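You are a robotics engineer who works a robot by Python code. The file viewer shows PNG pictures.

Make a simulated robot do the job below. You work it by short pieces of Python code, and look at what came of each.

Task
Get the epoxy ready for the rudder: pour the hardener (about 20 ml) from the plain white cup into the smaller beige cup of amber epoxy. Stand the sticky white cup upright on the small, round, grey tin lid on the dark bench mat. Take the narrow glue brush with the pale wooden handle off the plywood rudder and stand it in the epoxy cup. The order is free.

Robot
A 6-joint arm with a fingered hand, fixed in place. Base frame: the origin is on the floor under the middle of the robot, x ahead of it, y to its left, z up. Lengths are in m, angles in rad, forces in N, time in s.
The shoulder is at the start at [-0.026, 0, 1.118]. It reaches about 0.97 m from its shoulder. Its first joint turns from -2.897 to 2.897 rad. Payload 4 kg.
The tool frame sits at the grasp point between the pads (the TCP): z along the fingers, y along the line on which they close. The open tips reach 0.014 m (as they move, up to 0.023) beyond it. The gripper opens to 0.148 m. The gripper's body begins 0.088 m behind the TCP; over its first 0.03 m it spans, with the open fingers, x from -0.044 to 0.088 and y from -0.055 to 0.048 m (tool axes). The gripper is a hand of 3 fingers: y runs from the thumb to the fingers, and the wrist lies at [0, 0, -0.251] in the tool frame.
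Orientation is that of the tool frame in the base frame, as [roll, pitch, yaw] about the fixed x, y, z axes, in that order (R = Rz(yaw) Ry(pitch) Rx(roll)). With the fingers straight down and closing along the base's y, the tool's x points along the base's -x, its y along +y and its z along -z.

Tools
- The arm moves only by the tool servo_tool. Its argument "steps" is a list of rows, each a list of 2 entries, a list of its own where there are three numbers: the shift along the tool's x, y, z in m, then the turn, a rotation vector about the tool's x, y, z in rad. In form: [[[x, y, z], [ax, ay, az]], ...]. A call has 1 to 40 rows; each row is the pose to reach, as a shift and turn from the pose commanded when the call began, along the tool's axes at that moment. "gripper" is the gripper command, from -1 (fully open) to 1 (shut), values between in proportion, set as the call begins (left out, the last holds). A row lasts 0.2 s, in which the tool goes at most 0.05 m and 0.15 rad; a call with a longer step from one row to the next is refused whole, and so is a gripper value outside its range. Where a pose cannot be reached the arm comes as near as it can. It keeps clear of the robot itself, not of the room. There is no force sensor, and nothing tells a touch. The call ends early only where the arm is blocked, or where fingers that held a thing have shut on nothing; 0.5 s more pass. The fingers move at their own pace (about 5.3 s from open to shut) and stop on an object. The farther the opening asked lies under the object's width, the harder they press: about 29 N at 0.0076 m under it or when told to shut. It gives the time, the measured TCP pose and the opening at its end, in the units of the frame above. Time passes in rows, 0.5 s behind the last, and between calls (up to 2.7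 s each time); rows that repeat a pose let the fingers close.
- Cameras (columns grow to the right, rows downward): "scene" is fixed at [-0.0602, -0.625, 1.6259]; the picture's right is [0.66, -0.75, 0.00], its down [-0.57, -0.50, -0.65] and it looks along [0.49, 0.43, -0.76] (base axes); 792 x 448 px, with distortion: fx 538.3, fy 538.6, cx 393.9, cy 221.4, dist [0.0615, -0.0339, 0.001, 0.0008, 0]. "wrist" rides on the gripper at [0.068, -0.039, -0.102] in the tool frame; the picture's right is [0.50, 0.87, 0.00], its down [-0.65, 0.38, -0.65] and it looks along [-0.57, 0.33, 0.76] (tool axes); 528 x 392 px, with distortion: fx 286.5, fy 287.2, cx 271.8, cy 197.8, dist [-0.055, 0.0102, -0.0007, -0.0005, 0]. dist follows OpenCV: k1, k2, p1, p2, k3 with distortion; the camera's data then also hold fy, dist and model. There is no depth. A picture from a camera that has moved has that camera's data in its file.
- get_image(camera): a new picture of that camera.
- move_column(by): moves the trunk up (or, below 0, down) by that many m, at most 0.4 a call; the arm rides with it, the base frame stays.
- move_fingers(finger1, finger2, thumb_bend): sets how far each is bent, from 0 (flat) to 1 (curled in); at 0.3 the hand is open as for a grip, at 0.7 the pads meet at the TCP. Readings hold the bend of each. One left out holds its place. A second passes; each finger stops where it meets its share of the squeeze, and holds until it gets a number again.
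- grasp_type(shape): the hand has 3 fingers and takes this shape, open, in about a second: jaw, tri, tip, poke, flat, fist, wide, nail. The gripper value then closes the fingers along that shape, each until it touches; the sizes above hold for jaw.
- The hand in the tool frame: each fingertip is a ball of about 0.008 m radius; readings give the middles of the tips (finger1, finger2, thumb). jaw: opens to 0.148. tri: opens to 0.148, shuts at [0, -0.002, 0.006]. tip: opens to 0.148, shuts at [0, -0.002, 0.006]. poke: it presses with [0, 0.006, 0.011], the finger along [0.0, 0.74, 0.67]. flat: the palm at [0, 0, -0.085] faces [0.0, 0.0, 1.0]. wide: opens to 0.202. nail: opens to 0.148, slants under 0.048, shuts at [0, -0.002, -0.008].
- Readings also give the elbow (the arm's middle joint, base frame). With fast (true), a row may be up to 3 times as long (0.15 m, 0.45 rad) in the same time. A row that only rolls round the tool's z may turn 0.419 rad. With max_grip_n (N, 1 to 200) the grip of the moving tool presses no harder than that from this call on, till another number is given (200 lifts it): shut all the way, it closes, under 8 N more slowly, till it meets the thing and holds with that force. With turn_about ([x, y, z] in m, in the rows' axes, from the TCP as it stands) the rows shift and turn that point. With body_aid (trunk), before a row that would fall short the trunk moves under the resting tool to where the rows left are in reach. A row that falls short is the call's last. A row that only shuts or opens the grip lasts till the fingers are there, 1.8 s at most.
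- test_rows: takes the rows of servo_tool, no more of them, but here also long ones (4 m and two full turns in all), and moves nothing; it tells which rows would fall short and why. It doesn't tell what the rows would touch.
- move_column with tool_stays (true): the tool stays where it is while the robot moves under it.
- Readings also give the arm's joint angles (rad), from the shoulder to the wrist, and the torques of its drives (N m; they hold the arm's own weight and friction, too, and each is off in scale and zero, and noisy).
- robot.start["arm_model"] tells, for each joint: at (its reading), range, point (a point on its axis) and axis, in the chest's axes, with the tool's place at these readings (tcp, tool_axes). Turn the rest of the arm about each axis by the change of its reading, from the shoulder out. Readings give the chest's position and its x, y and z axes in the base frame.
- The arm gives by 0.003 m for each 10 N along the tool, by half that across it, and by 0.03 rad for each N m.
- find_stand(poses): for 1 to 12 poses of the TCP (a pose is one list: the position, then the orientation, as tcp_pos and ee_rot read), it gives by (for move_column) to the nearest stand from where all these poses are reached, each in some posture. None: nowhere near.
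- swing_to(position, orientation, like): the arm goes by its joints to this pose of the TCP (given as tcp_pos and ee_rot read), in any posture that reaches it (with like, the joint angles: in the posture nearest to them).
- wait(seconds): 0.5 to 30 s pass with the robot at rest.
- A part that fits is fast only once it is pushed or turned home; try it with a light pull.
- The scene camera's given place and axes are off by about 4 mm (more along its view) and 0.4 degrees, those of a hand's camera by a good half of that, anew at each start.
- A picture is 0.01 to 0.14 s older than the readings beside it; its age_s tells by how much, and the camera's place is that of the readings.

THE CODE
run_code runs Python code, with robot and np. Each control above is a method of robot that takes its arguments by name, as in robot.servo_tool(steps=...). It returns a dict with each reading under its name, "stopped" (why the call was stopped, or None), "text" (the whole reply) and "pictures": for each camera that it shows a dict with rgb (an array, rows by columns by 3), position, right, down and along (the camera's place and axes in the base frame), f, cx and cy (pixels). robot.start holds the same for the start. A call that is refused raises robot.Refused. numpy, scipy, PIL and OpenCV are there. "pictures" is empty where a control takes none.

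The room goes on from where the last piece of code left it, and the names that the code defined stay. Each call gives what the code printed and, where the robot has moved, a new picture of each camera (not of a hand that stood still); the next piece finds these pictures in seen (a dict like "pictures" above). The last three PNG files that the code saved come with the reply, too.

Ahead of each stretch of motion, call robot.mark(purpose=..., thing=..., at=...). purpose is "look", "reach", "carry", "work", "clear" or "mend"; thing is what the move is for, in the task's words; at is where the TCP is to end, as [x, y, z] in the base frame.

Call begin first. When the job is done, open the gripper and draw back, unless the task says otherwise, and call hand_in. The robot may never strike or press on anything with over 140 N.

Request:
begin()

```text
The code runs in /workdir/runs/start0.
time_s: 0.0
tcp_pos: [0.4982, -0.0394, 1.1264]
ee_rot: [3.141, 0.0, -3.141]
width: 0.1479
shape: jaw
bend: [0.3, 0.3, 0.3]
fingertips: [[0.0705, 0.0409, 0.0055], [-0.0709, 0.0409, 0.0058], [0.0, -0.082, 0.0061]]
joint angles: [0.082, 0.272, 0.0, 1.47, 0.012, 1.26, -1.656]
joint torques: [-0.36, -20.96, 0.06, -7.1, -0.07, 0.12, -0.02]
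elbow: [0.1574, -0.0126, 1.4468]
trunk travel left (down, up): [-0.268, 0.048]
chest position: [-0.0564, 0.0, 1.1227]
chest axes: [[0.9903, 0.0002, -0.1389], [-0.0002, 1.0, 0.0], [0.1389, 0.0, 0.9903]]
at 0 s; pictures: scene, wrist
```

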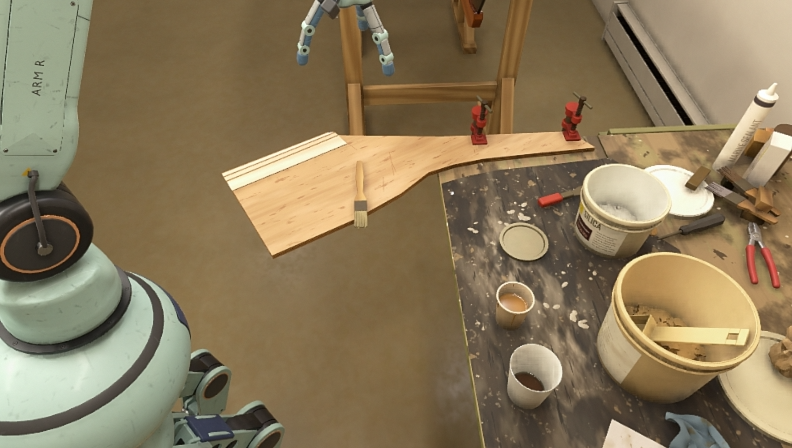

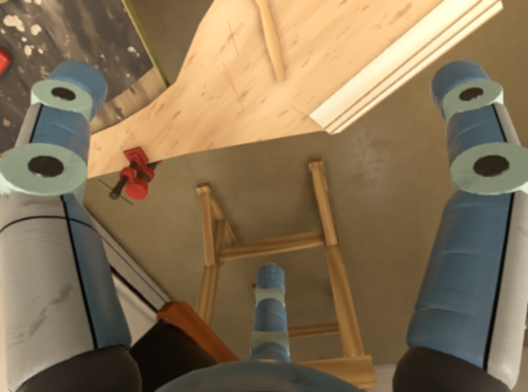

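```python
import cv2, json
from PIL import Image
S=robot.start
print({k:v for k,v in S.items() if k not in('pictures',)})
for c,p in S['pictures'].items():
    print(c,{k:v for k,v in p.items() if k!='rgb'})
sc=S['pictures']['scene']; wr=S['pictures']['wrist']
def crop(p,x0,y0,x1,y1,s,name):
    im=Image.fromarray(np.asarray(p['rgb']).astype(np.uint8)).crop((x0,y0,x1,y1)).resize(((x1-x0)*s,(y1-y0)*s),Image.BICUBIC)
    im.save(name)
crop(sc,460,200,620,430,5,'a.png')
crop(sc,300,130,420,250,8,'b.png')
crop(wr,0,0,528,392,2,'c.png')
```

```text
{'stopped': None, 'text': 'time_s: 0.0\ntcp_pos: [0.4982, -0.0394, 1.1264]\nee_rot: [3.141, 0.0, -3.141]\nwidth: 0.1479\nshape: jaw\nbend: [0.3, 0.3, 0.3]\nfingertips: [[0.0705, 0.0409, 0.0055], [-0.0709, 0.0409, 0.0058], [0.0, -0.082, 0.0061]]\njoint angles: [0.082, 0.272, 0.0, 1.47, 0.012, 1.26, -1.656]\njoint torques: [-0.36, -20.96, 0.06, -7.1, -0.07, 0.12, -0.02]\nelbow: [0.1574, -0.0126, 1.4468]\ntrunk travel left (down, up): [-0.268, 0.048]\nchest position: [-0.0564, 0.0, 1.1227]\nchest axes: [[0.9903, 0.0002, -0.1389], [-0.0002, 1.0, 0.0], [0.1389, 0.0, 0.9903]]', 'time_s': 0.0, 'tcp_pos': [0.4982, -0.0394, 1.1264], 'ee_rot': [3.141, 0.0, -3.141], 'width': 0.1479, 'shape': 'jaw', 'bend': [0.3, 0.3, 0.3], 'fingertips': [[0.0705, 0.0409, 0.0055], [-0.0709, 0.0409, 0.0058], [0.0, -0.082, 0.0061]], 'joint angles': [0.082, 0.272, 0.0, 1.47, 0.012, 1.26, -1.656], 'joint torques': [-0.36, -20.96, 0.06, -7.1, -0.07, 0.12, -0.02], 'elbow': [0.1574, -0.0126, 1.4468], 'trunk travel left (down, up)': [-0.268, 0.048], 'chest position': [-0.0564, 0.0, 1.1227], 'chest axes': [[0.9903, 0.0002, -0.1389], [-0.0002, 1.0, 0.0], [0.1389, 0.0, 0.9903]], 'arm_model': {'at': [0.08168, 0.27279, 0.0, 1.46992, 0.01204, 1.25926, -1.65544], 'range': [[-2.86234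, 2.86234], [-1.46608, 2.05949], [0.0, 0.0], [0.03491, 2.56563], [-2.86234, 2.86234], [-2.00713, 2.00713], [-3.00197, 3.00197]], 'point': [[0.03, 0.0, -0.1675], [0.03, 0.0, 0.0], [0.0602, -0.0025, 0.1082], [0.1671, -0.0112, 0.3503], [0.2821, -0.0206, 0.3688], [0.5129, -0.0395, 0.3286], [0.5227, -0.0395, 0.2593]], 'axis': [[0.0, 0.0, -1.0], [0.0815, 0.9967, 0.0], [0.0, 0.0, 0.0], [0.0815, 0.9967, 0.0], [0.982, -0.0803, -0.1712], [0.0835, 0.9964, 0.0118], [0.1395, 0.0, -0.9902]], 'slides': [False, False, False, False, False, False, False], 'tcp': [0.5479, -0.0395, 0.0804], 'tool_axes': [[-0.9902, -0.0002, -0.1395], [-0.0002, 1.0, 0.0], [0.1395, 0.0, -0.9902]]}}
scene {'position': array([-0.0602, -0.625 ,  1.6259]), 'right': array([ 0.6609, -0.7505,  0.    ]), 'down': array([-0.5676, -0.4998, -0.6543]), 'along': array([ 0.491 ,  0.4324, -0.7563]), 'f': 538.3, 'cx': 393.9, 'cy': 221.4, 'fy': 538.6, 'dist': array([ 0.0615, -0.0339,  0.001 ,  0.0008,  0.    ]), 'model': 'radial', 'age_s': 0.035}
wrist {'position': array([ 0.4294, -0.0793,  1.2266]), 'right': array([-0.5002,  0.8658,  0.0015]), 'down': array([0.6559, 0.3778, 0.6534]), 'along': array([ 0.5653,  0.3279, -0.757 ]), 'f': 286.5, 'cx': 271.8, 'cy': 197.8, 'fy': 287.2, 'dist': array([-0.055 ,  0.0102, -0.0007, -0.0005,  0.    ]), 'model': 'radial', 'age_s': 0.046}
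at 0 s; pictures: a.png, b.png, c.png
```

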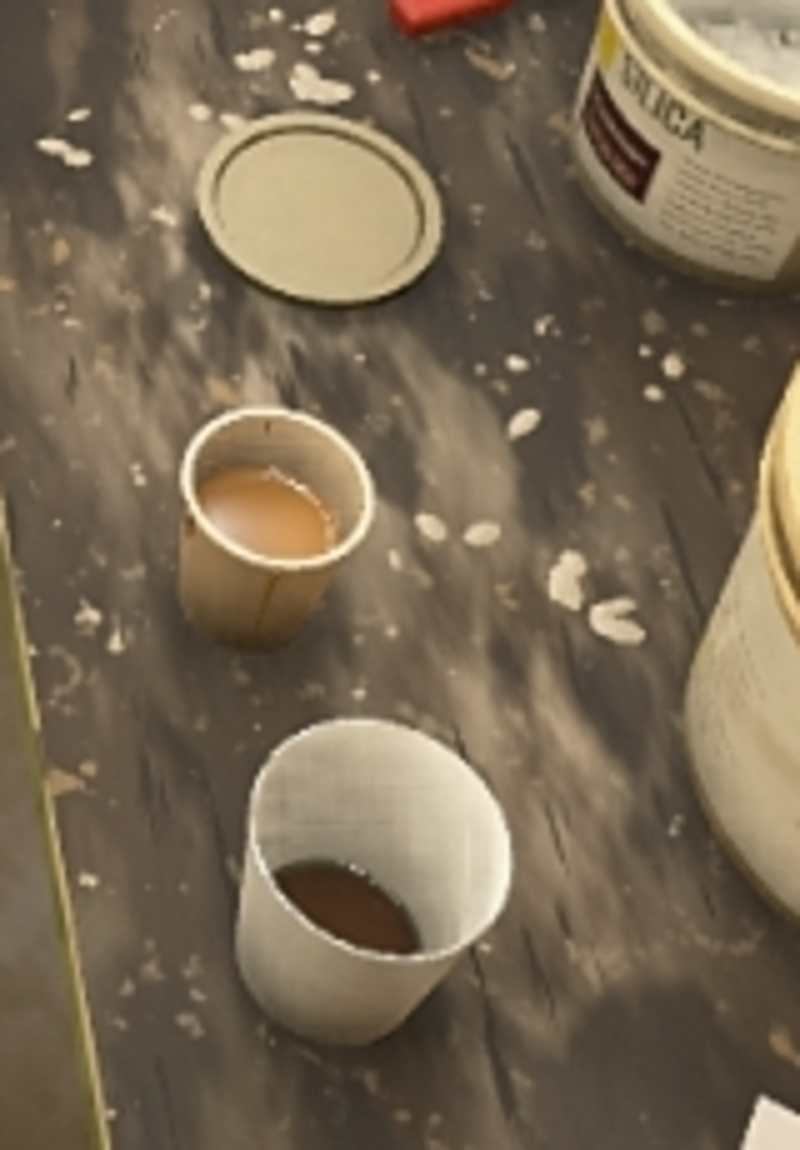

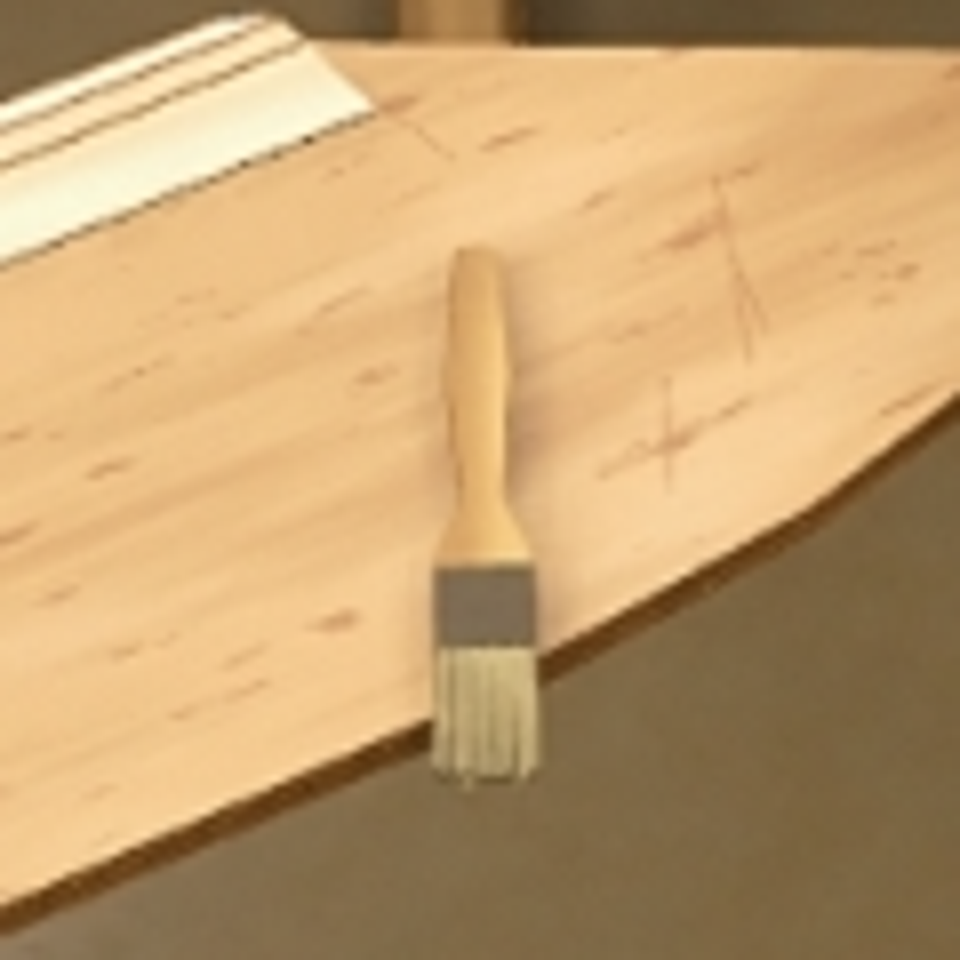

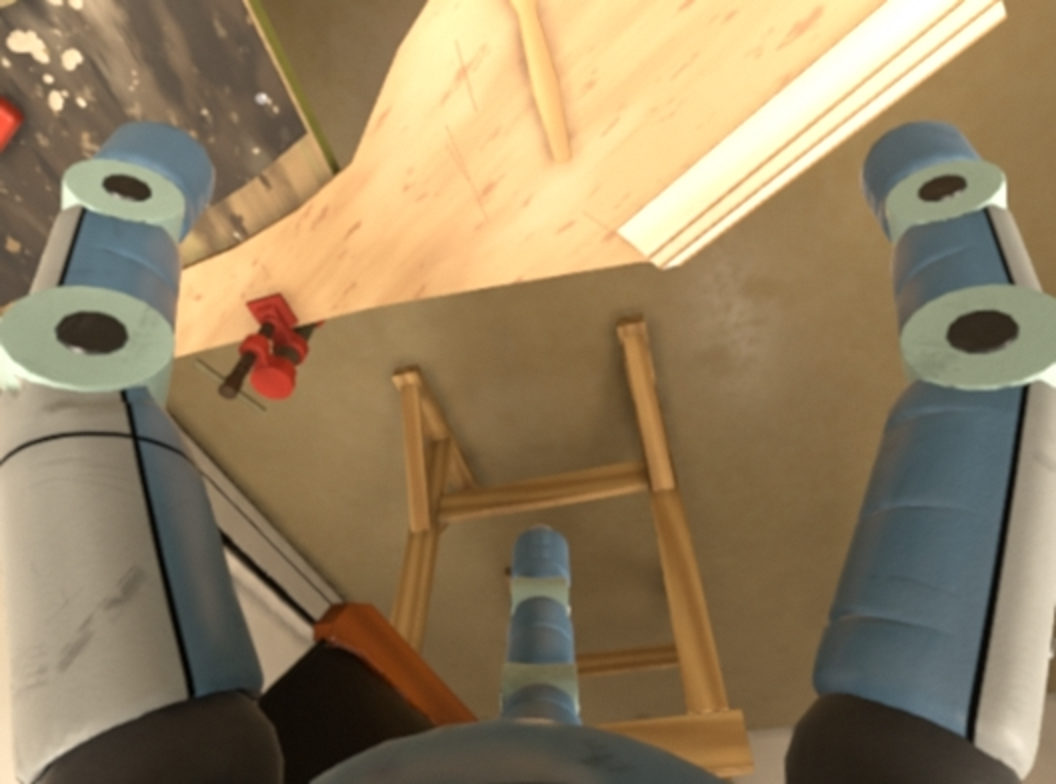

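```python
from scipy.spatial.transform import Rotation as Rot
from scipy.optimize import least_squares
def Kof(p): return np.array([[p['f'],0,p['cx']],[0,p['fy'],p['cy']],[0,0,1.]])
def Rc(p): return np.array([p['right'],p['down'],p['along']],float)
def ray(p,u,v):
    x=cv2.undistortPoints(np.array([[[u,v]]],float),Kof(p),np.array(p['dist'],float))[0,0]
    d=Rc(p).T@np.array([x[0],x[1],1]); return np.array(p['position'],float),d/np.linalg.norm(d)
def proj(p,X):
    X=np.atleast_2d(X); Y=(X-np.array(p['position']))@Rc(p).T
    return cv2.projectPoints(Y.reshape(-1,1,3),np.zeros(3),np.zeros(3),Kof(p),np.array(p['dist'],float))[0].reshape(-1,2)
def onz(p,u,v,z):
    o,d=ray(p,u,v); return o+d*(z-o[2])/d[2]
def tri(*obs):
    A=np.zeros((3,3));b=np.zeros(3);rs=[]
    for p,u,v in obs:
        o,d=ray(p,u,v);M=np.eye(3)-np.outer(d,d);A+=M;b+=M@o;rs.append((o,M))
    X=np.linalg.solve(A,b); return X,[round(float(np.linalg.norm(M@(X-o))),4) for o,M in rs]
def cz(x0,y0,s): return lambda u,v:(x0+u/s-.5,y0+v/s-.5)
B=cz(300,130,8);W=cz(0,0,2);A=cz(460,200,5)
np.set_printoptions(precision=4,suppress=True)
print('tip',tri((sc,*B(477,247)),(wr,*W(562,162))))
print('strip',tri((sc,*B(375,108)),(wr,*W(617,232))))
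print('cross',tri((sc,*B(668,440)),(wr,*W(463,72))))
print('spot',tri((sc,452,192),(wr,*W(262,98))))
print('splat',tri((sc,*A(318,85)),(wr,*W(26,44))))
print('splat2',tri((sc,*A(255,60)),(wr,*W(72,58))))
crop(sc,420,130,580,260,6,'a.png')
crop(wr,0,0,200,150,5,'b.png')
crop(sc,480,60,792,448,3,'c.png')
```

```text
tip (array([ 0.5352, -0.0026,  0.835 ]), [0.0013, 0.0013])
strip (array([0.5583, 0.0585, 0.8337]), [0.0015, 0.0015])
cross (array([ 0.5208, -0.084 ,  0.8265]), [0.0008, 0.0008])
spot (array([ 0.6071, -0.1971,  0.8123]), [0.0021, 0.0021])
splat (array([ 0.6506, -0.3441,  0.8079]), [0.0019, 0.0019])
splat2 (array([ 0.6459, -0.3172,  0.8068]), [0.0022, 0.0022])
at 0 s; pictures: a.png, b.png, c.png
```

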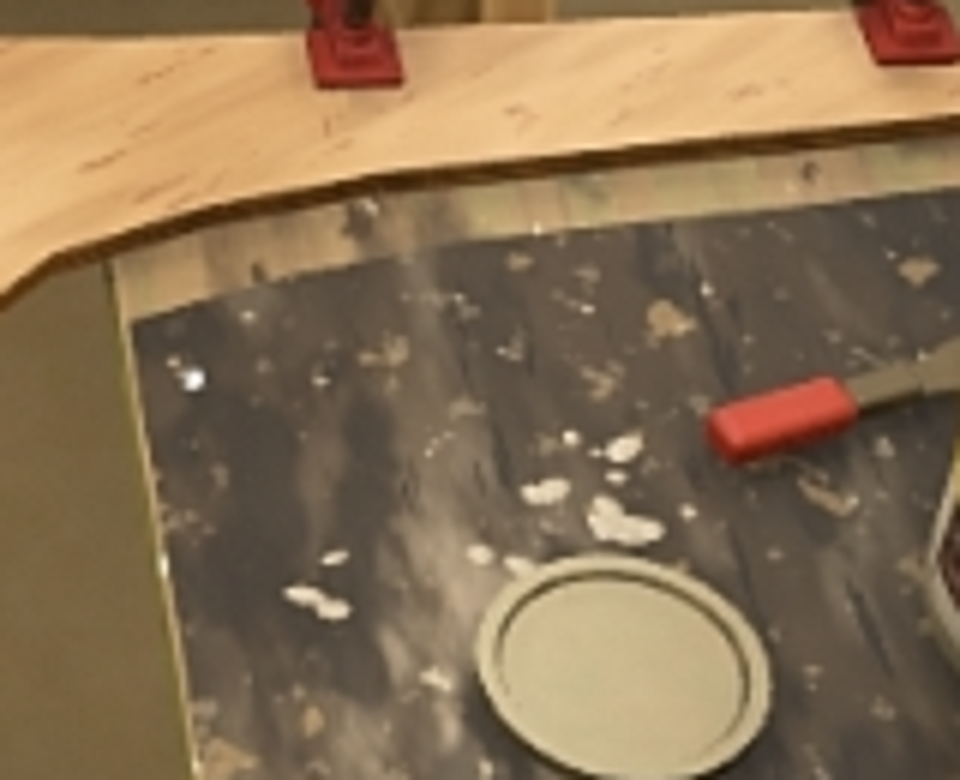

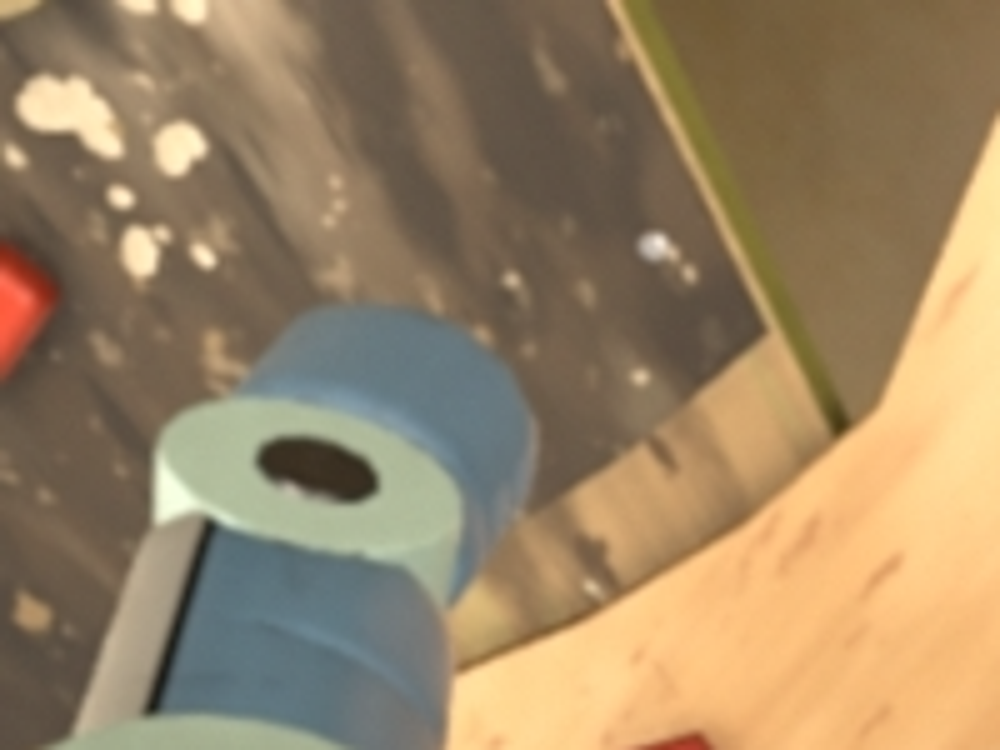

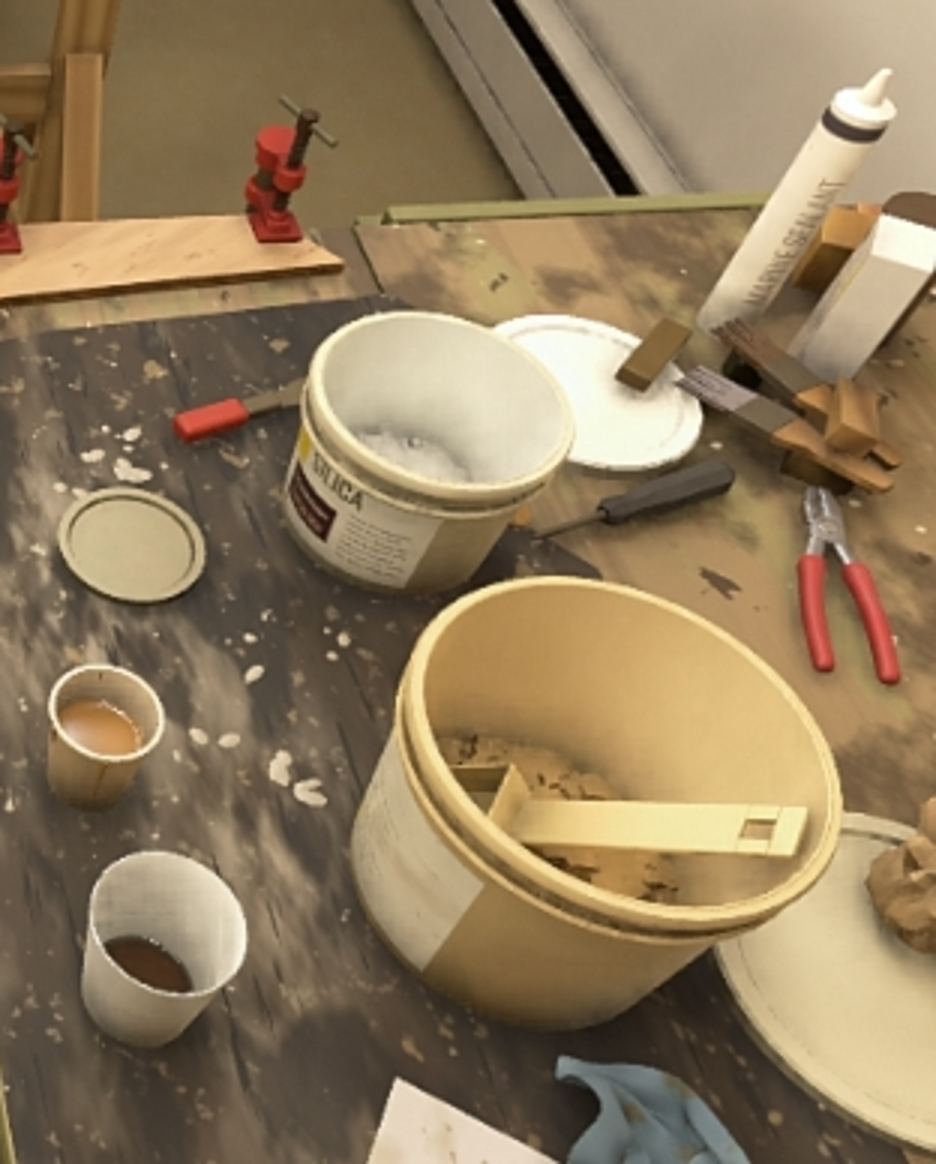

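```python
def circ(p,pts,z):
    P=np.array([onz(p,u,v,z) for u,v in pts])[:,:2]
    r=least_squares(lambda q:np.linalg.norm(P-q[:2],axis=1)-q[2],[*P.mean(0),.03]); return r.x,np.abs(r.fun).max()
def cupfit(p,rim,bot,z0):
    def f(q):
        P=np.array([onz(p,u,v,z0+q[2]) for u,v in rim])[:,:2];Q=np.array([onz(p,u,v,z0) for u,v in bot])[:,:2]
        return np.r_[np.linalg.norm(P-q[:2],axis=1)-q[3],np.linalg.norm(Q-q[:2],axis=1)-q[4]]
    c=circ(p,rim,z0+.07)[0]
    r=least_squares(f,[c[0],c[1],.07,c[2],c[2]*.75]);return r.x,np.abs(r.fun).max()
wrim=[A(*q) for q in [(360,718),(300,735),(260,778),(249,830),(268,887),(320,935),(400,960),(460,947),(502,905),(513,860),(495,798),(440,743)]]
wbot=[A(*q) for q in [(237,940),(250,985),(290,1025),(345,1043),(385,1033)]]
erim=[A(*q) for q in [(265,408),(215,423),(182,475),(198,525),(250,564),(295,572),(350,551),(376,500),(360,453),(315,418)]]
ebot=[A(*q) for q in [(179,580),(193,620),(220,641),(250,648),(290,637)]]
lid=[A(*q) for q in [(305,112),(240,128),(198,190),(215,245),(270,290),(340,305),(410,283),(443,225),(420,165),(365,124)]]
for z0 in (.80,.81,.82):
    print(z0,'white',cupfit(sc,wrim,wbot,z0),'epoxy',cupfit(sc,erim,ebot,z0),'lid',circ(sc,lid,z0+.005))
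C=cz(480,60,3)
print('tub',cupfit(sc,[C(*q) for q in [(540,577),(440,610),(403,700),(450,810),(560,895),(690,930),(800,890),(842,810),(790,700),(670,610)]],[C(*q) for q in [(352,870),(380,940),(450,1000),(540,1030),(600,1022)]],.81))
print('silica',cupfit(sc,[C(*q) for q in [(410,311),(335,335),(305,390),(340,455),(410,495),(480,505),(550,478),(575,425),(545,368),(480,325)]],[C(*q) for q in [(283,510),(305,555),(360,587),(410,595),(450,585)]],.81))
print('edge',[onz(sc,u,v,.81) for u,v in [(440,180),(460,300),(482,440)]])
for n,q in dict(tip=(477,247),wide=(477,380),neck=(481,490),fer0=(484,565),fer1=(486,647),end=(487,780),wl=(445,380),wr=(510,380),fl=(434,600),fr=(537,600),nl=(457,490),nr=(505,490)).items(): print(n,onz(sc,*B(*q),.835))
```

```text
0.8 white (array([ 0.3494, -0.5423,  0.0804,  0.0379,  0.0291]), np.float64(0.0008299171670090519)) epoxy (array([ 0.4419, -0.4505,  0.0656,  0.0318,  0.0229]), np.float64(0.0009685778559195592)) lid (array([ 0.6025, -0.3777,  0.0475]), np.float64(0.000936848939060507))
0.81 white (array([ 0.3444, -0.5433,  0.0794,  0.0374,  0.0287]), np.float64(0.0008198685407393783)) epoxy (array([ 0.4358, -0.4526,  0.0648,  0.0314,  0.0226]), np.float64(0.0009568508223826433)) lid (array([ 0.5944, -0.3807,  0.047 ]), np.float64(0.0009254364771713042))
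0.82 white (array([ 0.3394, -0.5443,  0.0784,  0.037 ,  0.0284]), np.float64(0.0008098199101080825)) epoxy (array([ 0.4297, -0.4547,  0.064 ,  0.031 ,  0.0223]), np.float64(0.0009451217273963586)) lid (array([ 0.5863, -0.3837,  0.0464]), np.float64(0.0009140240154876106))
tub (array([ 0.5247, -0.6574,  0.1505,  0.0949,  0.0781]), np.float64(0.0016482110448381854))
silica (array([ 0.7207, -0.4893,  0.1107,  0.0782,  0.0607]), np.float64(0.003809390481496075))
edge [array([ 0.6229, -0.1552,  0.81  ]), array([ 0.4087, -0.3684,  0.81  ]), array([ 0.2363, -0.5364,  0.81  ])]
tip [ 0.5341 -0.0019  0.835 ]
wide [ 0.4973 -0.0371  0.835 ]
neck [ 0.4691 -0.0656  0.835 ]
fer0 [ 0.4506 -0.0843  0.835 ]
fer1 [ 0.4309 -0.1038  0.835 ]
end [ 0.3999 -0.1338  0.835 ]
wl [ 0.4918 -0.0309  0.835 ]
wr [ 0.503  -0.0436  0.835 ]
fl [ 0.4338 -0.0832  0.835 ]
fr [ 0.4507 -0.1025  0.835 ]
nl [ 0.465 -0.061  0.835]
nr [ 0.4731 -0.0702  0.835 ]
at 0 s; pictures: none, as the robot has not moved
```

```python
AM=S['arm_model']; idx=[0,1,3,4,5,6]
def chestT(r):
    T=np.eye(4);T[:3,:3]=np.array(r['chest axes']).T;T[:3,3]=r['chest position'];return T
CH=chestT(S)
def fk(q,CHm=None,full=False):
    CHm=CH if CHm is None else CHm
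    T=np.eye(4);pts=[]
    for j,i in enumerate(idx):
        a=np.array(AM['axis'][i]);a=a/np.linalg.norm(a);p=np.array(AM['point'][i])
        pts.append((CHm@T@np.r_[p,1])[:3])
        R=Rot.from_rotvec(a*(q[j]-AM['at'][i])).as_matrix();M=np.eye(4);M[:3,:3]=R;M[:3,3]=p-R@p;T=T@M
    E=np.eye(4);E[:3,:3]=np.array(AM['tool_axes']).T;E[:3,3]=AM['tcp'];T=CHm@T@E
    return (T[:3,3],T[:3,:3],pts) if full else (T[:3,3],T[:3,:3])
def ik(p,R,q0,w=.003):
    def f(q):
        a,b=fk(q);return np.r_[(a-p)*3,Rot.from_matrix(b@R.T).as_rotvec(),w*(q-q0)]
    r=least_squares(f,q0);return r.x,np.linalg.norm(r.fun[:6])
def Rdown(psi):
    psi=np.radians(psi);return np.array([[np.cos(psi),np.sin(psi),0],[np.sin(psi),-np.cos(psi),0],[0,0,-1.]]).T
def pose(r): return np.array(r['tcp_pos'],float),Rot.from_euler('xyz',r['ee_rot']).as_matrix()
def qof(r): return np.array(r['joint angles'])[idx]
q0=qof(S);print(fk(q0))
def u(yaw): return np.array([np.cos(np.radians(yaw)),np.sin(np.radians(yaw)),0])
Z=np.array([0,0,1.])
lipT=np.array([-.866*.037,-.5*.037,-.015])
E=np.array([.436,-.453,.875])
for py in (125,130,135,140,145,150):
    print('pour yaw',py)
    R0=Rdown(py+210);q=np.array([.9,.8,.8,0,1.2,1.0])
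    for t in range(0,116,10):
        R=Rot.from_rotvec(np.cross(Z,u(py))*np.radians(t)).as_matrix()@R0
        L=E+Z*(.02+max(0,.08*np.cos(np.radians(t))))
        q,e=ik(L-R@lipT,R,q);print(t,q.round(2),round(e,4))
crop(sc,280,0,420,90,8,'a.png')
```

```text
(array([ 0.4971, -0.0395,  1.1266]), array([[-1.    , -0.0007,  0.0006],
       [-0.0007,  1.    , -0.    ],
       [-0.0006, -0.    , -1.    ]]))
pour yaw 125
0 [0.8  0.94 0.83 0.1  1.28 1.18] 0.0
10 [0.79 0.79 1.12 0.08 0.96 1.19] 0.0
20 [0.78 0.68 1.36 0.05 0.66 1.22] 0.0
30 [ 0.76  0.61  1.55 -0.05  0.37  1.31] 0.0
40 [ 0.74  0.57  1.72 -0.76  0.1   2.03] 0.0002
50 [ 0.72  0.57  1.85 -2.64  0.26  3.93] 0.0002
60 [ 0.7   0.61  1.95 -2.8   0.57  4.11] 0.0
70 [ 0.68  0.69  2.01 -2.83  0.88  4.17] 0.0
80 [ 0.66  0.81  2.02 -2.83  1.18  4.21] 0.0
90 [ 0.64  0.94  1.98 -2.81  1.45  4.23] 0.0
100 [ 0.63  1.05  1.93 -2.8   1.67  4.25] 0.0
110 [ 0.62  1.16  1.83 -2.78  1.86  4.26] 0.0
pour yaw 130
0 [0.8  0.94 0.82 0.1  1.28 1.1 ] 0.0
10 [0.79 0.79 1.12 0.1  0.96 1.09] 0.0
20 [0.79 0.68 1.36 0.1  0.66 1.09] 0.0
30 [0.78 0.61 1.56 0.1  0.36 1.09] 0.0
40 [0.76 0.57 1.72 0.03 0.05 1.17] 0.0
50 [ 0.75  0.57  1.86  0.14 -0.26  1.06] 0.0
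60 [ 0.73  0.61  1.96  0.14 -0.57  1.08] 0.0
70 [ 0.72  0.69  2.02  0.15 -0.89  1.09] 0.0
80 [ 0.7   0.81  2.04  0.17 -1.19  1.1 ] 0.0
90 [ 0.68  0.94  2.    0.19 -1.46  1.12] 0.0
100 [ 0.67  1.05  1.94  0.22 -1.69  1.12] 0.0
110 [ 0.67  1.16  1.85  0.24 -1.88  1.13] 0.0
pour yaw 135
0 [0.79 0.94 0.82 0.1  1.28 1.01] 0.0
10 [0.79 0.79 1.12 0.12 0.96 0.99] 0.0
20 [0.79 0.68 1.36 0.15 0.66 0.96] 0.0
30 [0.79 0.61 1.56 0.24 0.36 0.87] 0.0
40 [0.79 0.57 1.73 1.   0.09 0.12] 0.0003
50 [ 0.78  0.57  1.86 -0.2  -0.27  1.32] 0.0001
60 [ 0.77  0.61  1.97 -0.05 -0.59  1.19] 0.0
70 [ 0.76  0.69  2.03 -0.   -0.9   1.15] 0.0
80 [ 0.74  0.81  2.04  0.03 -1.2   1.14] 0.0
90 [ 0.73  0.95  2.01  0.06 -1.48  1.13] 0.0
100 [ 0.72  1.05  1.95  0.08 -1.7   1.14] 0.0
110 [ 0.71  1.16  1.85  0.11 -1.89  1.14] 0.0
pour yaw 140
0 [0.79 0.94 0.82 0.1  1.28 0.93] 0.0
10 [0.8  0.79 1.12 0.14 0.96 0.89] 0.0
20 [0.8  0.68 1.36 0.21 0.66 0.83] 0.0
30 [0.8  0.61 1.56 0.38 0.38 0.65] 0.0
40 [ 0.81  0.57  1.72  1.27  0.15 -0.23] 0.0002
50 [ 0.81  0.57  1.86  2.65  0.3  -1.61] 0.0001
60 [ 0.8   0.62  1.96  2.9   0.6  -1.86] 0.0
70 [ 0.8   0.7   2.02  2.99  0.91 -1.94] 0.0
80 [ 0.79  0.81  2.04  3.03  1.21 -1.97] 0.0
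90 [ 0.78  0.95  2.    3.07  1.49 -1.99] 0.0
100 [ 0.77  1.06  1.94  3.09  1.71 -1.99] 0.0
110 [ 0.76  1.17  1.85  3.12  1.9  -1.99] 0.0
pour yaw 145
0 [0.78 0.94 0.82 0.1  1.28 0.85] 0.0
10 [0.8  0.79 1.12 0.16 0.96 0.8 ] 0.0
20 [0.81 0.68 1.36 0.26 0.67 0.7 ] 0.0
30 [0.82 0.61 1.55 0.5  0.4  0.46] 0.0
40 [ 0.83  0.58  1.72  1.34  0.22 -0.38] 0.0001
50 [ 0.83  0.58  1.85  2.4   0.35 -1.45] 0.0001
60 [ 0.84  0.62  1.95  2.72  0.63 -1.77] 0.0
70 [ 0.84  0.71  2.01  2.84  0.93 -1.89] 0.0
80 [ 0.83  0.82  2.02  2.89  1.22 -1.94] 0.0
90 [ 0.83  0.96  1.99  2.93  1.49 -1.97] 0.0
100 [ 0.82  1.07  1.93  2.96  1.72 -1.98] 0.0
110 [ 0.81  1.18  1.84  2.99  1.91 -1.98] 0.0
pour yaw 150
0 [0.78 0.94 0.83 0.1  1.27 0.77] 0.0
10 [0.8  0.79 1.12 0.18 0.97 0.7 ] 0.0
20 [0.81 0.69 1.35 0.3  0.69 0.58] 0.0
30 [0.83 0.62 1.55 0.59 0.44 0.29] 0.0
40 [ 0.85  0.59  1.71  1.35  0.29 -0.47] 0.0001
50 [ 0.86  0.59  1.84  2.21  0.4  -1.33] 0.0001
60 [ 0.87  0.63  1.94  2.55  0.66 -1.69] 0.0
70 [ 0.88  0.72  1.99  2.69  0.95 -1.83] 0.0
80 [ 0.88  0.83  2.    2.76  1.23 -1.91] 0.0
90 [ 0.87  0.97  1.97  2.8   1.5  -1.95] 0.0
100 [ 0.86  1.07  1.91  2.83  1.72 -1.97] 0.0
110 [ 0.85  1.18  1.82  2.86  1.9  -1.97] 0.0
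at 0 s; pictures: a.png
```

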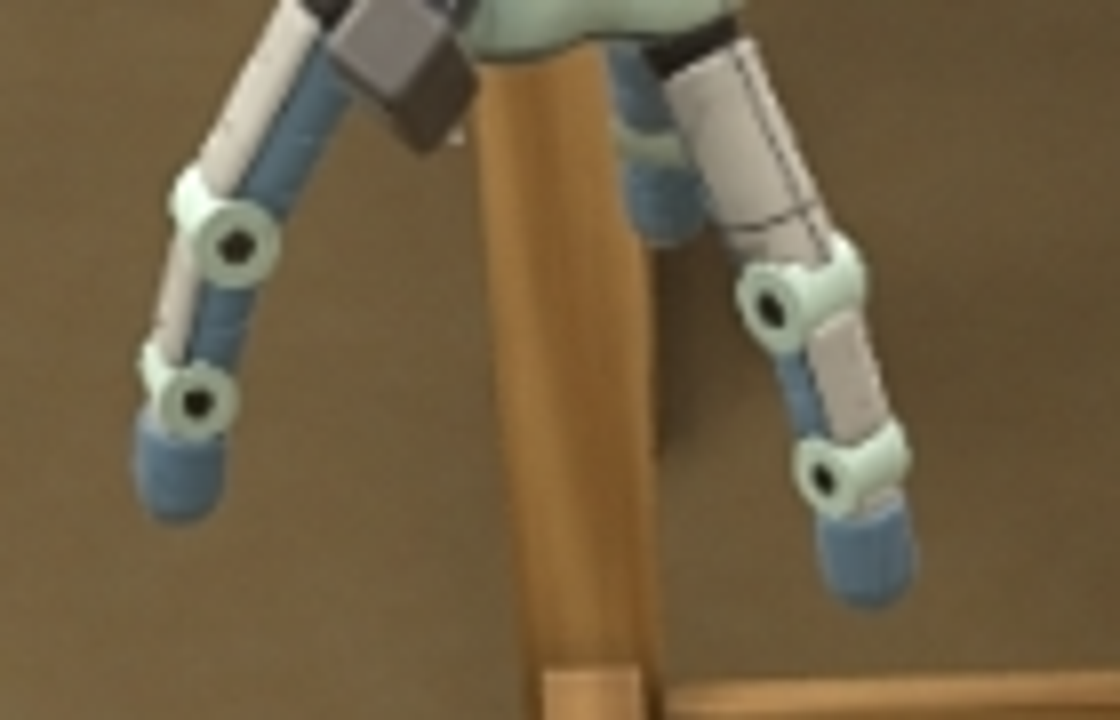

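```python
cmd=[np.array(S['tcp_pos'],float),Rot.from_euler('xyz',S['ee_rot']).as_matrix()]
last=S
def rows_of(poses):
    p0,R0=cmd
    return [[(R0.T@(p-p0)).tolist(),Rot.from_matrix(R0.T@R).as_rotvec().tolist()] for p,R in poses]
def report(r):
    p,R=pose(r)
    print('t',r['time_s'],'stop',r['stopped'],'p',p,'err',p-cmd[0],'rerr',Rot.from_matrix(R@cmd[1].T).as_rotvec(),'w',r['width'],'q',r['joint angles'],'tips',r['fingertips'])
def go(poses,**kw):
    global last
    r=robot.servo_tool(steps=rows_of(poses),**kw);last=r
    cmd[0],cmd[1]=np.array(poses[-1][0]),np.array(poses[-1][1])
    report(r)
    if r['stopped'] or np.linalg.norm(pose(r)[0]-cmd[0])>.008: print(r['text'])
    return r
def sample(f,dl=.035,da=.12,ramp=3,nmin=2):
    ss=np.linspace(0,1,401);P=[f(s) for s in ss]
    c=np.r_[0,np.cumsum([max(np.linalg.norm(b[0]-a[0])/dl,Rot.from_matrix(a[1].T@b[1]).magnitude()/da,1e-9) for a,b in zip(P,P[1:])])]
    n=nmin
    while True:
        v=np.array([min(1,(i+1)/ramp,(n-i)/ramp) for i in range(n)])
        if v.sum()>=c[-1]:break
        n+=1
    return [f(float(np.interp(x,c,ss))) for x in np.cumsum(v)/v.sum()*c[-1]]
def bez(P,s):
    P=[np.array(p,float) for p in P]
    while len(P)>1:P=[a*(1-s)+b*s for a,b in zip(P,P[1:])]
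    return P[0]
def slerp(Ra,Rb,s): return Rot.from_rotvec(Rot.from_matrix(Rb@Ra.T).as_rotvec()*s).as_matrix()@Ra
def line(p,R,**k):
    a,Ra=cmd[0].copy(),cmd[1].copy();return sample(lambda s:(a+(np.array(p)-a)*s,slerp(Ra,R,s)),**k)
p_s,R_s=pose(S)
camT=R_s.T@(wr['position']-p_s);camR=Rc(wr)@R_s
def vcam(p,R):
    c=dict(wr);c['position']=p+R@camT;M=camR@R.T;c['right'],c['down'],c['along']=M;return c
P1=np.array([.445,-.385,1.06]);R1=Rdown(35)
print(proj(vcam(P1,R1),[[.344,-.543,.89],[.344,-.543,.81],[.436,-.453,.875],[.436,-.453,.81],[.594,-.38,.81]]))
a=cmd[0].copy()
path=sample(lambda s:(bez([a,[.495,-.23,1.11],P1],s),Rdown(180-145*s)),da=.14)
print(len(path),robot.test_rows(steps=rows_of(path))['text'])
robot.mark(purpose='reach',thing='white cup of hardener',at=[.344,-.543,.89])
r=go(path,gripper=-.42)
```

```text
[[252.9413 216.3639]
 [255.4908 179.5915]
 [290.5409 127.2163]
 [287.8801 103.3146]
 [405.2451 -24.2702]]
21 every row is in reach
fingertips at the last pose, as now bent (base frame): [[0.526, -0.378, 1.054], [0.41, -0.459, 1.054], [0.397, -0.318, 1.054]]
t 4.6 stop None p [ 0.4443 -0.3854  1.059 ] err [-0.0007 -0.0004 -0.001 ] rerr [ 0.0058 -0.0021 -0.0059] w 0.1034 q [0.721, 0.585, 0.0, 1.199, 0.103, 1.255, 0.216] tips [[0.0512, 0.03, 0.0067], [-0.0526, 0.0301, 0.0057], [0.0001, -0.0602, 0.0054]]
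at 5 s; pictures: scene, wrist
```

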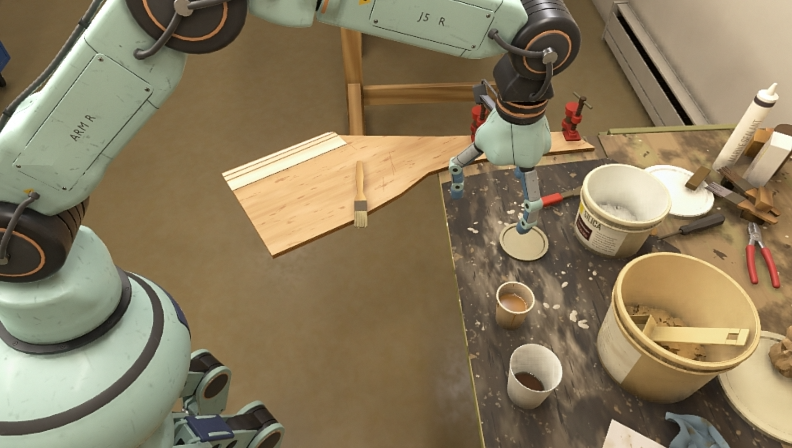

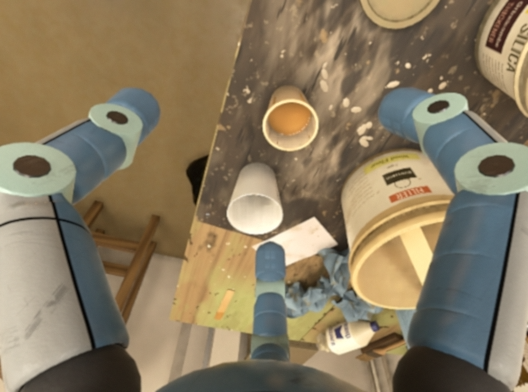

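```python
w1=seen['wrist'];s1=seen['scene'];r1=r
crop(w1,210,70,390,250,6,'a.png')
crop(w1,290,0,450,130,6,'b.png')
crop(s1,430,90,570,250,6,'c.png')
print({k:v for k,v in w1.items() if k!='rgb'})
```

```text
{'position': array([ 0.4779, -0.3155,  1.1596]), 'right': array([ 0.904 , -0.4274,  0.0002]), 'down': array([-0.3253, -0.6876,  0.6492]), 'along': array([-0.2774, -0.587 , -0.7606]), 'f': 286.5, 'cx': 271.8, 'cy': 197.8, 'fy': 287.2, 'dist': array([-0.055 ,  0.0102, -0.0007, -0.0005,  0.    ]), 'model': 'radial', 'age_s': 0.045}
at 5 s; pictures: a.png, b.png, c.png
```

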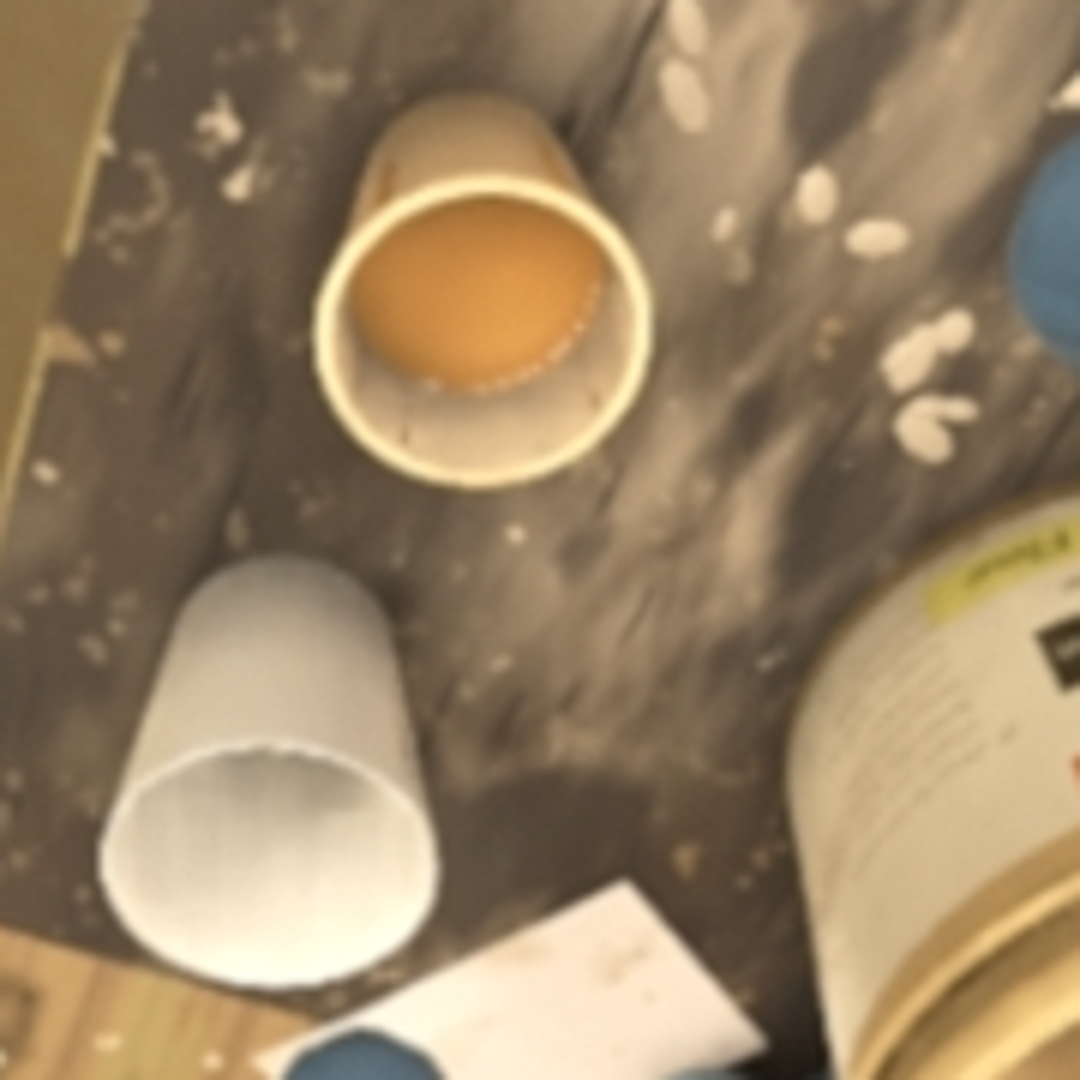

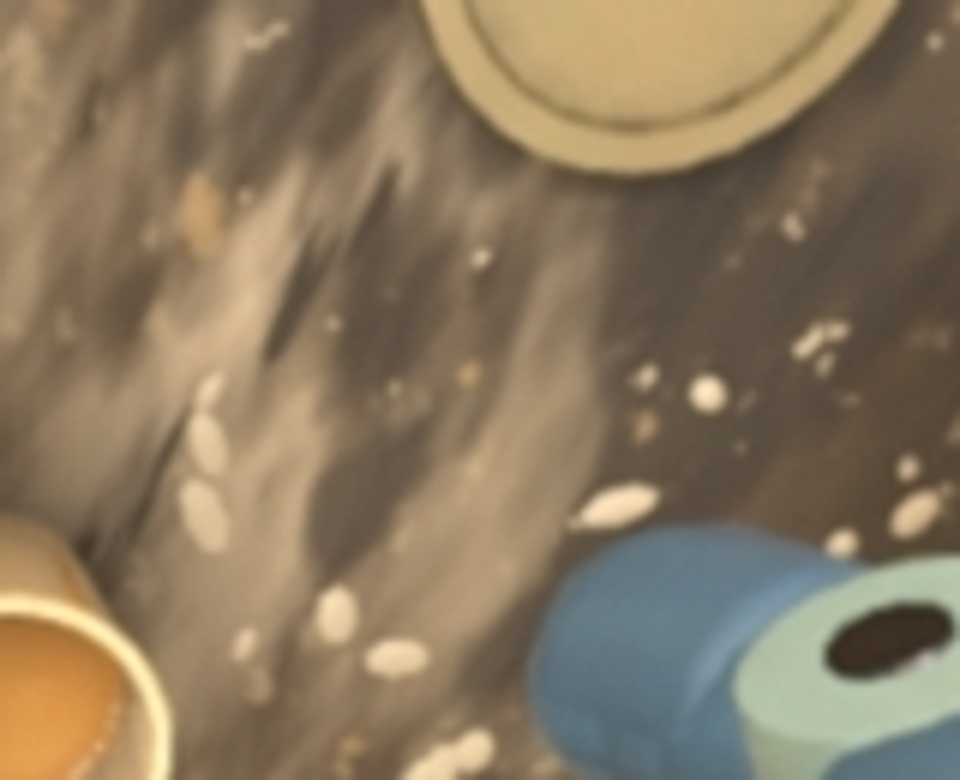

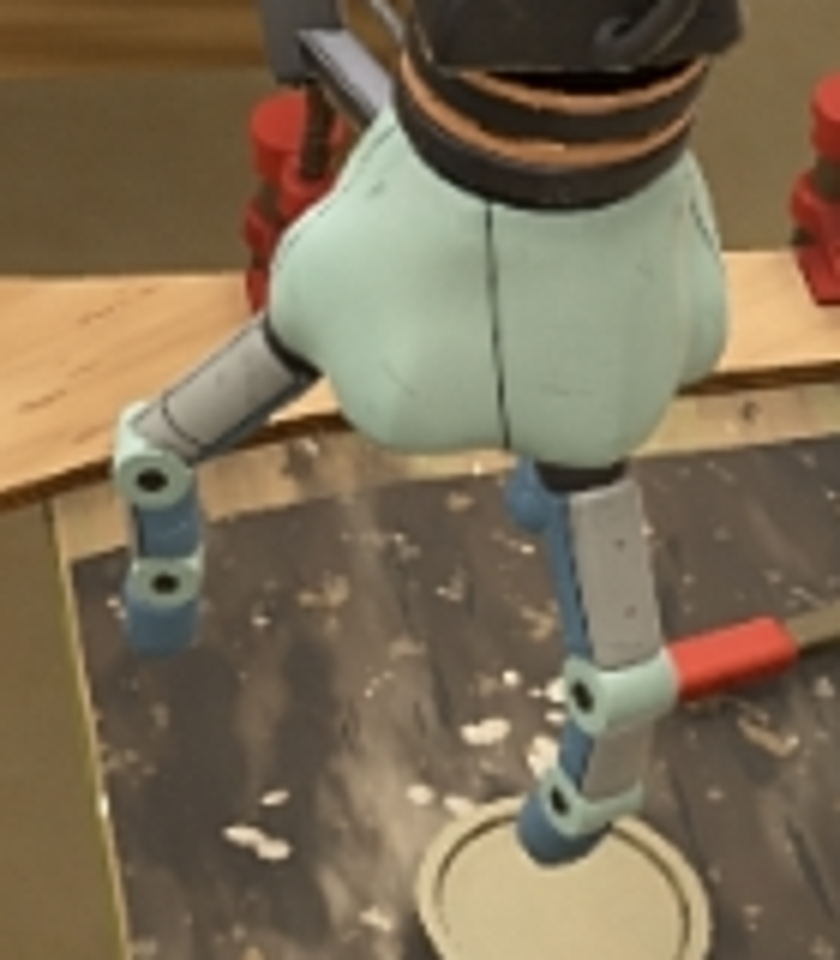

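```python
Wa=cz(210,70,6);Wb=cz(290,0,6);Sc=cz(430,90,6);S0=cz(280,0,8);Sm=cz(420,130,6);W0=cz(0,0,5)
cams={'s':sc,'w0':wr,'w1':w1}
matpts=[[('s',A(430,527)),('w1',Wa(817,194))],[('s',A(482,533)),('w1',Wa(876,238))],[('s',A(524,422)),('w1',Wb(618,507))],[('s',A(517,362)),('w1',Wb(707,393))],
 [('s',A(88,879)),('w1',Wa(45,470))],[('s',A(360,357)),('w1',Wb(481,258))],[('s',A(673,364)),('w1',Wb(915,513))],[('s',A(395,560)),('w1',Wa(724,224))],
 [('s',Sm(192,378)),('w0',W0(654,246))],[('s',Sm(546,491)),('w0',W0(179,148))],[('s',Sm(571,437)),('w0',W0(204,256))],[('s',Sm(617,477)),('w0',W0(121,196))],[('s',Sm(688,511)),('w0',W0(14,156))],[('s',Sm(248,316)),('w0',W0(640,377))],[('s',C(397,1078)),('w1',Wa(625,878))]]
def tips(r):
    p,R=pose(r);return [p+R@np.array(t) for t in r['fingertips']]
known=[(tips(S)[0],S0(178,480)),(tips(S)[2],S0(868,560)),(tips(S)[1],S0(664,205)),(tips(r1)[2],Sc(162,622)),(tips(r1)[1],Sc(556,828))]
for X,q in known: print(proj(sc,X),q)
rims={'white':[('s',q) for q in wrim]+[('w1',Wa(*q)) for q in [(265,737),(180,757),(120,805),(100,862),(125,925),(190,972),(275,990),(360,968),(420,922),(439,862),(415,800),(350,755)]],
 'epoxy':[('s',q) for q in erim]+[('w1',Wa(*q)) for q in [(485,174),(400,195),(340,250),(315,330),(335,405),(400,468),(480,489),(565,468),(632,405),(654,325),(628,245),(565,193)]]}
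bots={'white':[('s',q) for q in wbot]+[('w1',Wa(*q)) for q in [(190,600),(225,568),(280,554),(340,568),(378,605)]],
 'epoxy':[('s',q) for q in ebot]+[('w1',Wa(*q)) for q in [(390,130),(425,100),(470,90),(515,98),(548,122)]]}
lids=[('s',q) for q in lid]+[('w1',Wb(*q)) for q in [(420,5),(450,75),(520,145),(630,177),(740,153),(830,90),(895,10)]]
def corr(c,x,wrist):
    c=dict(c);M=Rc(c);d=x[6:12] if wrist else x[:6]
    c['position']=c['position']+M.T@d[:3];c['right'],c['down'],c['along']=Rot.from_rotvec(d[3:]).as_matrix()@M;return c
def resid(x):
    cs={k:corr(c,x,k!='s') for k,c in cams.items()};z=x[12];R=[x[:3]/[.004,.004,.007],x[3:6]/.006,x[6:9]/.0025,x[9:12]/.004]
    for ob in matpts:
        P=[onz(cs[k],*q,z) for k,q in ob];m=np.mean(P,0)
        R+= [(p-m)[:2]/.0007 for p in P]
    for X,q in known:R.append((proj(cs['s'],X)[0]-q)/1.2)
    for n,o in (('white',13),('epoxy',18)):
        R.append([(np.linalg.norm(onz(cs[k],*q,z+x[o+2])[:2]-x[o:o+2])-x[o+3])/.001 for k,q in rims[n]])
        R.append([(np.linalg.norm(onz(cs[k],*q,z)[:2]-x[o:o+2])-x[o+4])/.0015 for k,q in bots[n]])
    R.append([(np.linalg.norm(onz(cs[k],*q,z+x[25])[:2]-x[23:25])-x[26])/.001 for k,q in lids])
    return np.concatenate(R)
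x0=np.r_[np.zeros(12),.81,.344,-.543,.08,.037,.029,.436,-.453,.065,.031,.023,.594,-.38,.005,.047]
ba=least_squares(resid,x0,x_scale=.01);X=ba.x
print(X[:6],X[6:12],'z',X[12],'white',X[13:18],'epoxy',X[18:23],'lid',X[23:],np.sqrt(np.mean(ba.fun**2)))
print(np.sqrt(np.diag(np.linalg.inv(ba.jac.T@ba.jac)))[12:])
```

```text
[[304.335   63.8796]] (301.75, 59.5)
[[388.4468  74.3827]] (388.0, 69.5)
[[363.3547  30.0342]] (362.5, 25.125)
[[458.0074 195.9749]] (456.5, 193.16666666666669)
[[521.9965 229.3281]] (522.1666666666666, 227.5)
[ 0.0015 -0.0018  0.0071  0.0074 -0.0007  0.0012] [ 0.0004  0.0005 -0.002   0.0018 -0.001  -0.001 ] z 0.8004667168034837 white [ 0.3447 -0.545   0.0858  0.0375  0.0269] epoxy [ 0.4355 -0.4548  0.0705  0.0312  0.021 ] lid [ 0.5943 -0.383   0.008   0.0467] 0.4528581769620894
[0.0024 0.0011 0.0015 0.0009 0.0003 0.0005 0.0008 0.0012 0.0009 0.0003
 0.0005 0.0014 0.001  0.0011 0.0004]
at 5 s; pictures: none, as the robot has not moved
```

```python
PY=131.;RG=Rdown(PY+210-360)
G=np.array([.3447,-.545,.869])
a=cmd[0].copy()
def f(s):
    k=min(1,s/.7);k=1-(1-k)**1.5
    return bez([a,[.37,-.52,1.04],[G[0],G[1],1.02],[G[0],G[1],.96],G],s),Rdown(35+(-19-35)*k)
path=sample(f,dl=.028,ramp=4)
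for p,R in path:print(p)
print(robot.test_rows(steps=rows_of(path))['text'])
robot.mark(purpose='reach',thing='white cup of hardener',at=G.tolist())
r=go(path)
```

```text
[ 0.4419 -0.3906  1.0592]
[ 0.4356 -0.4018  1.0574]
[ 0.4261 -0.4185  1.0546]
[ 0.4133 -0.4406  1.0502]
[ 0.4003 -0.4624  1.0448]
[ 0.388  -0.4824  1.0382]
[ 0.3769 -0.4999  1.0302]
[ 0.3671 -0.5147  1.0198]
[ 0.3585 -0.5271  1.0057]
[ 0.3513 -0.5368  0.9846]
[ 0.3473 -0.542   0.9595]
[ 0.3455 -0.5441  0.9338]
[ 0.3448 -0.5448  0.9079]
[ 0.3447 -0.545   0.8884]
[ 0.3447 -0.545   0.8755]
[ 0.3447 -0.545   0.869 ]
every row is in reach
fingertips at the last pose, as now bent (base frame): [[0.384, -0.59, 0.863], [0.285, -0.557, 0.863], [0.364, -0.488, 0.863]]
t 8.2 stop None p [ 0.347  -0.5451  0.8686] err [ 0.0023 -0.0001 -0.0004] rerr [ 0.0005 -0.0034 -0.0014] w 0.1034 q [0.977, 0.981, 0.0, 1.065, 0.138, 1.021, 0.857] tips [[0.0512, 0.03, 0.0067], [-0.0526, 0.0301, 0.0057], [0.0001, -0.0602, 0.0054]]
at 8 s; pictures: scene, wrist
```

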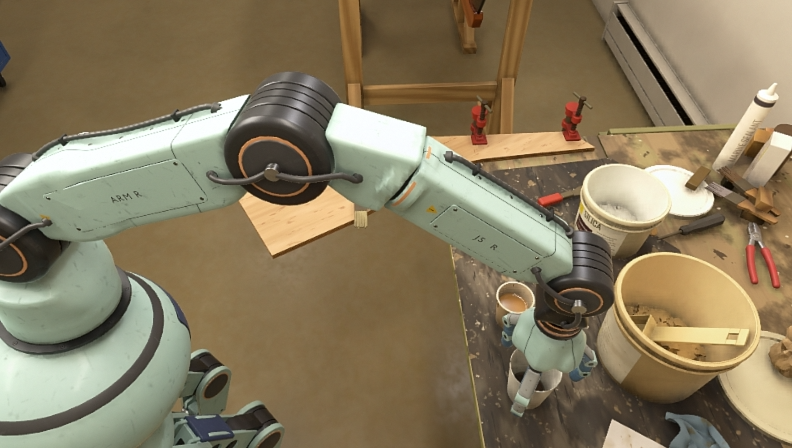

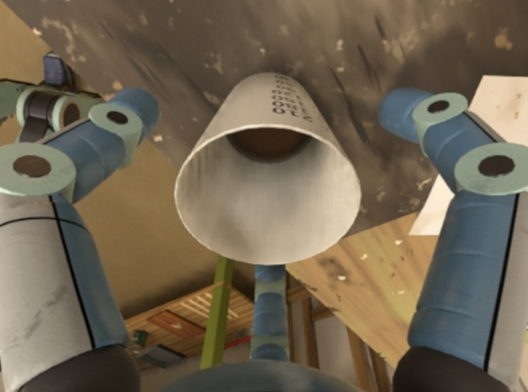

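```python
w2=seen['wrist'];r2=r
def ring(c,rad,R=np.eye(3),n=60):
    t=np.linspace(0,2*np.pi,n);return np.array(c)+rad*(np.c_[np.cos(t),np.sin(t),0*t]@R.T)
def overlay(p,wrist,curves,box,s,name):
    c=corr(p,X,wrist);x0,y0,x1,y1=box
    im=np.array(Image.fromarray(np.asarray(p['rgb']).astype(np.uint8)).crop(box).resize(((x1-x0)*s,(y1-y0)*s),Image.BICUBIC))
    for cv in curves:
        for a,b in proj(c,cv): cv2.circle(im,(int((a+.5-x0)*s),int((b+.5-y0)*s)),2,(255,0,0),-1)
    Image.fromarray(im).save(name)
overlay(w2,True,[ring([*X[13:15],X[12]+X[15]],X[16]),ring([*X[13:15],X[12]],X[17])],(160,50,380,280),5,'a.png')
```

```text
at 8 s; pictures: a.png
```

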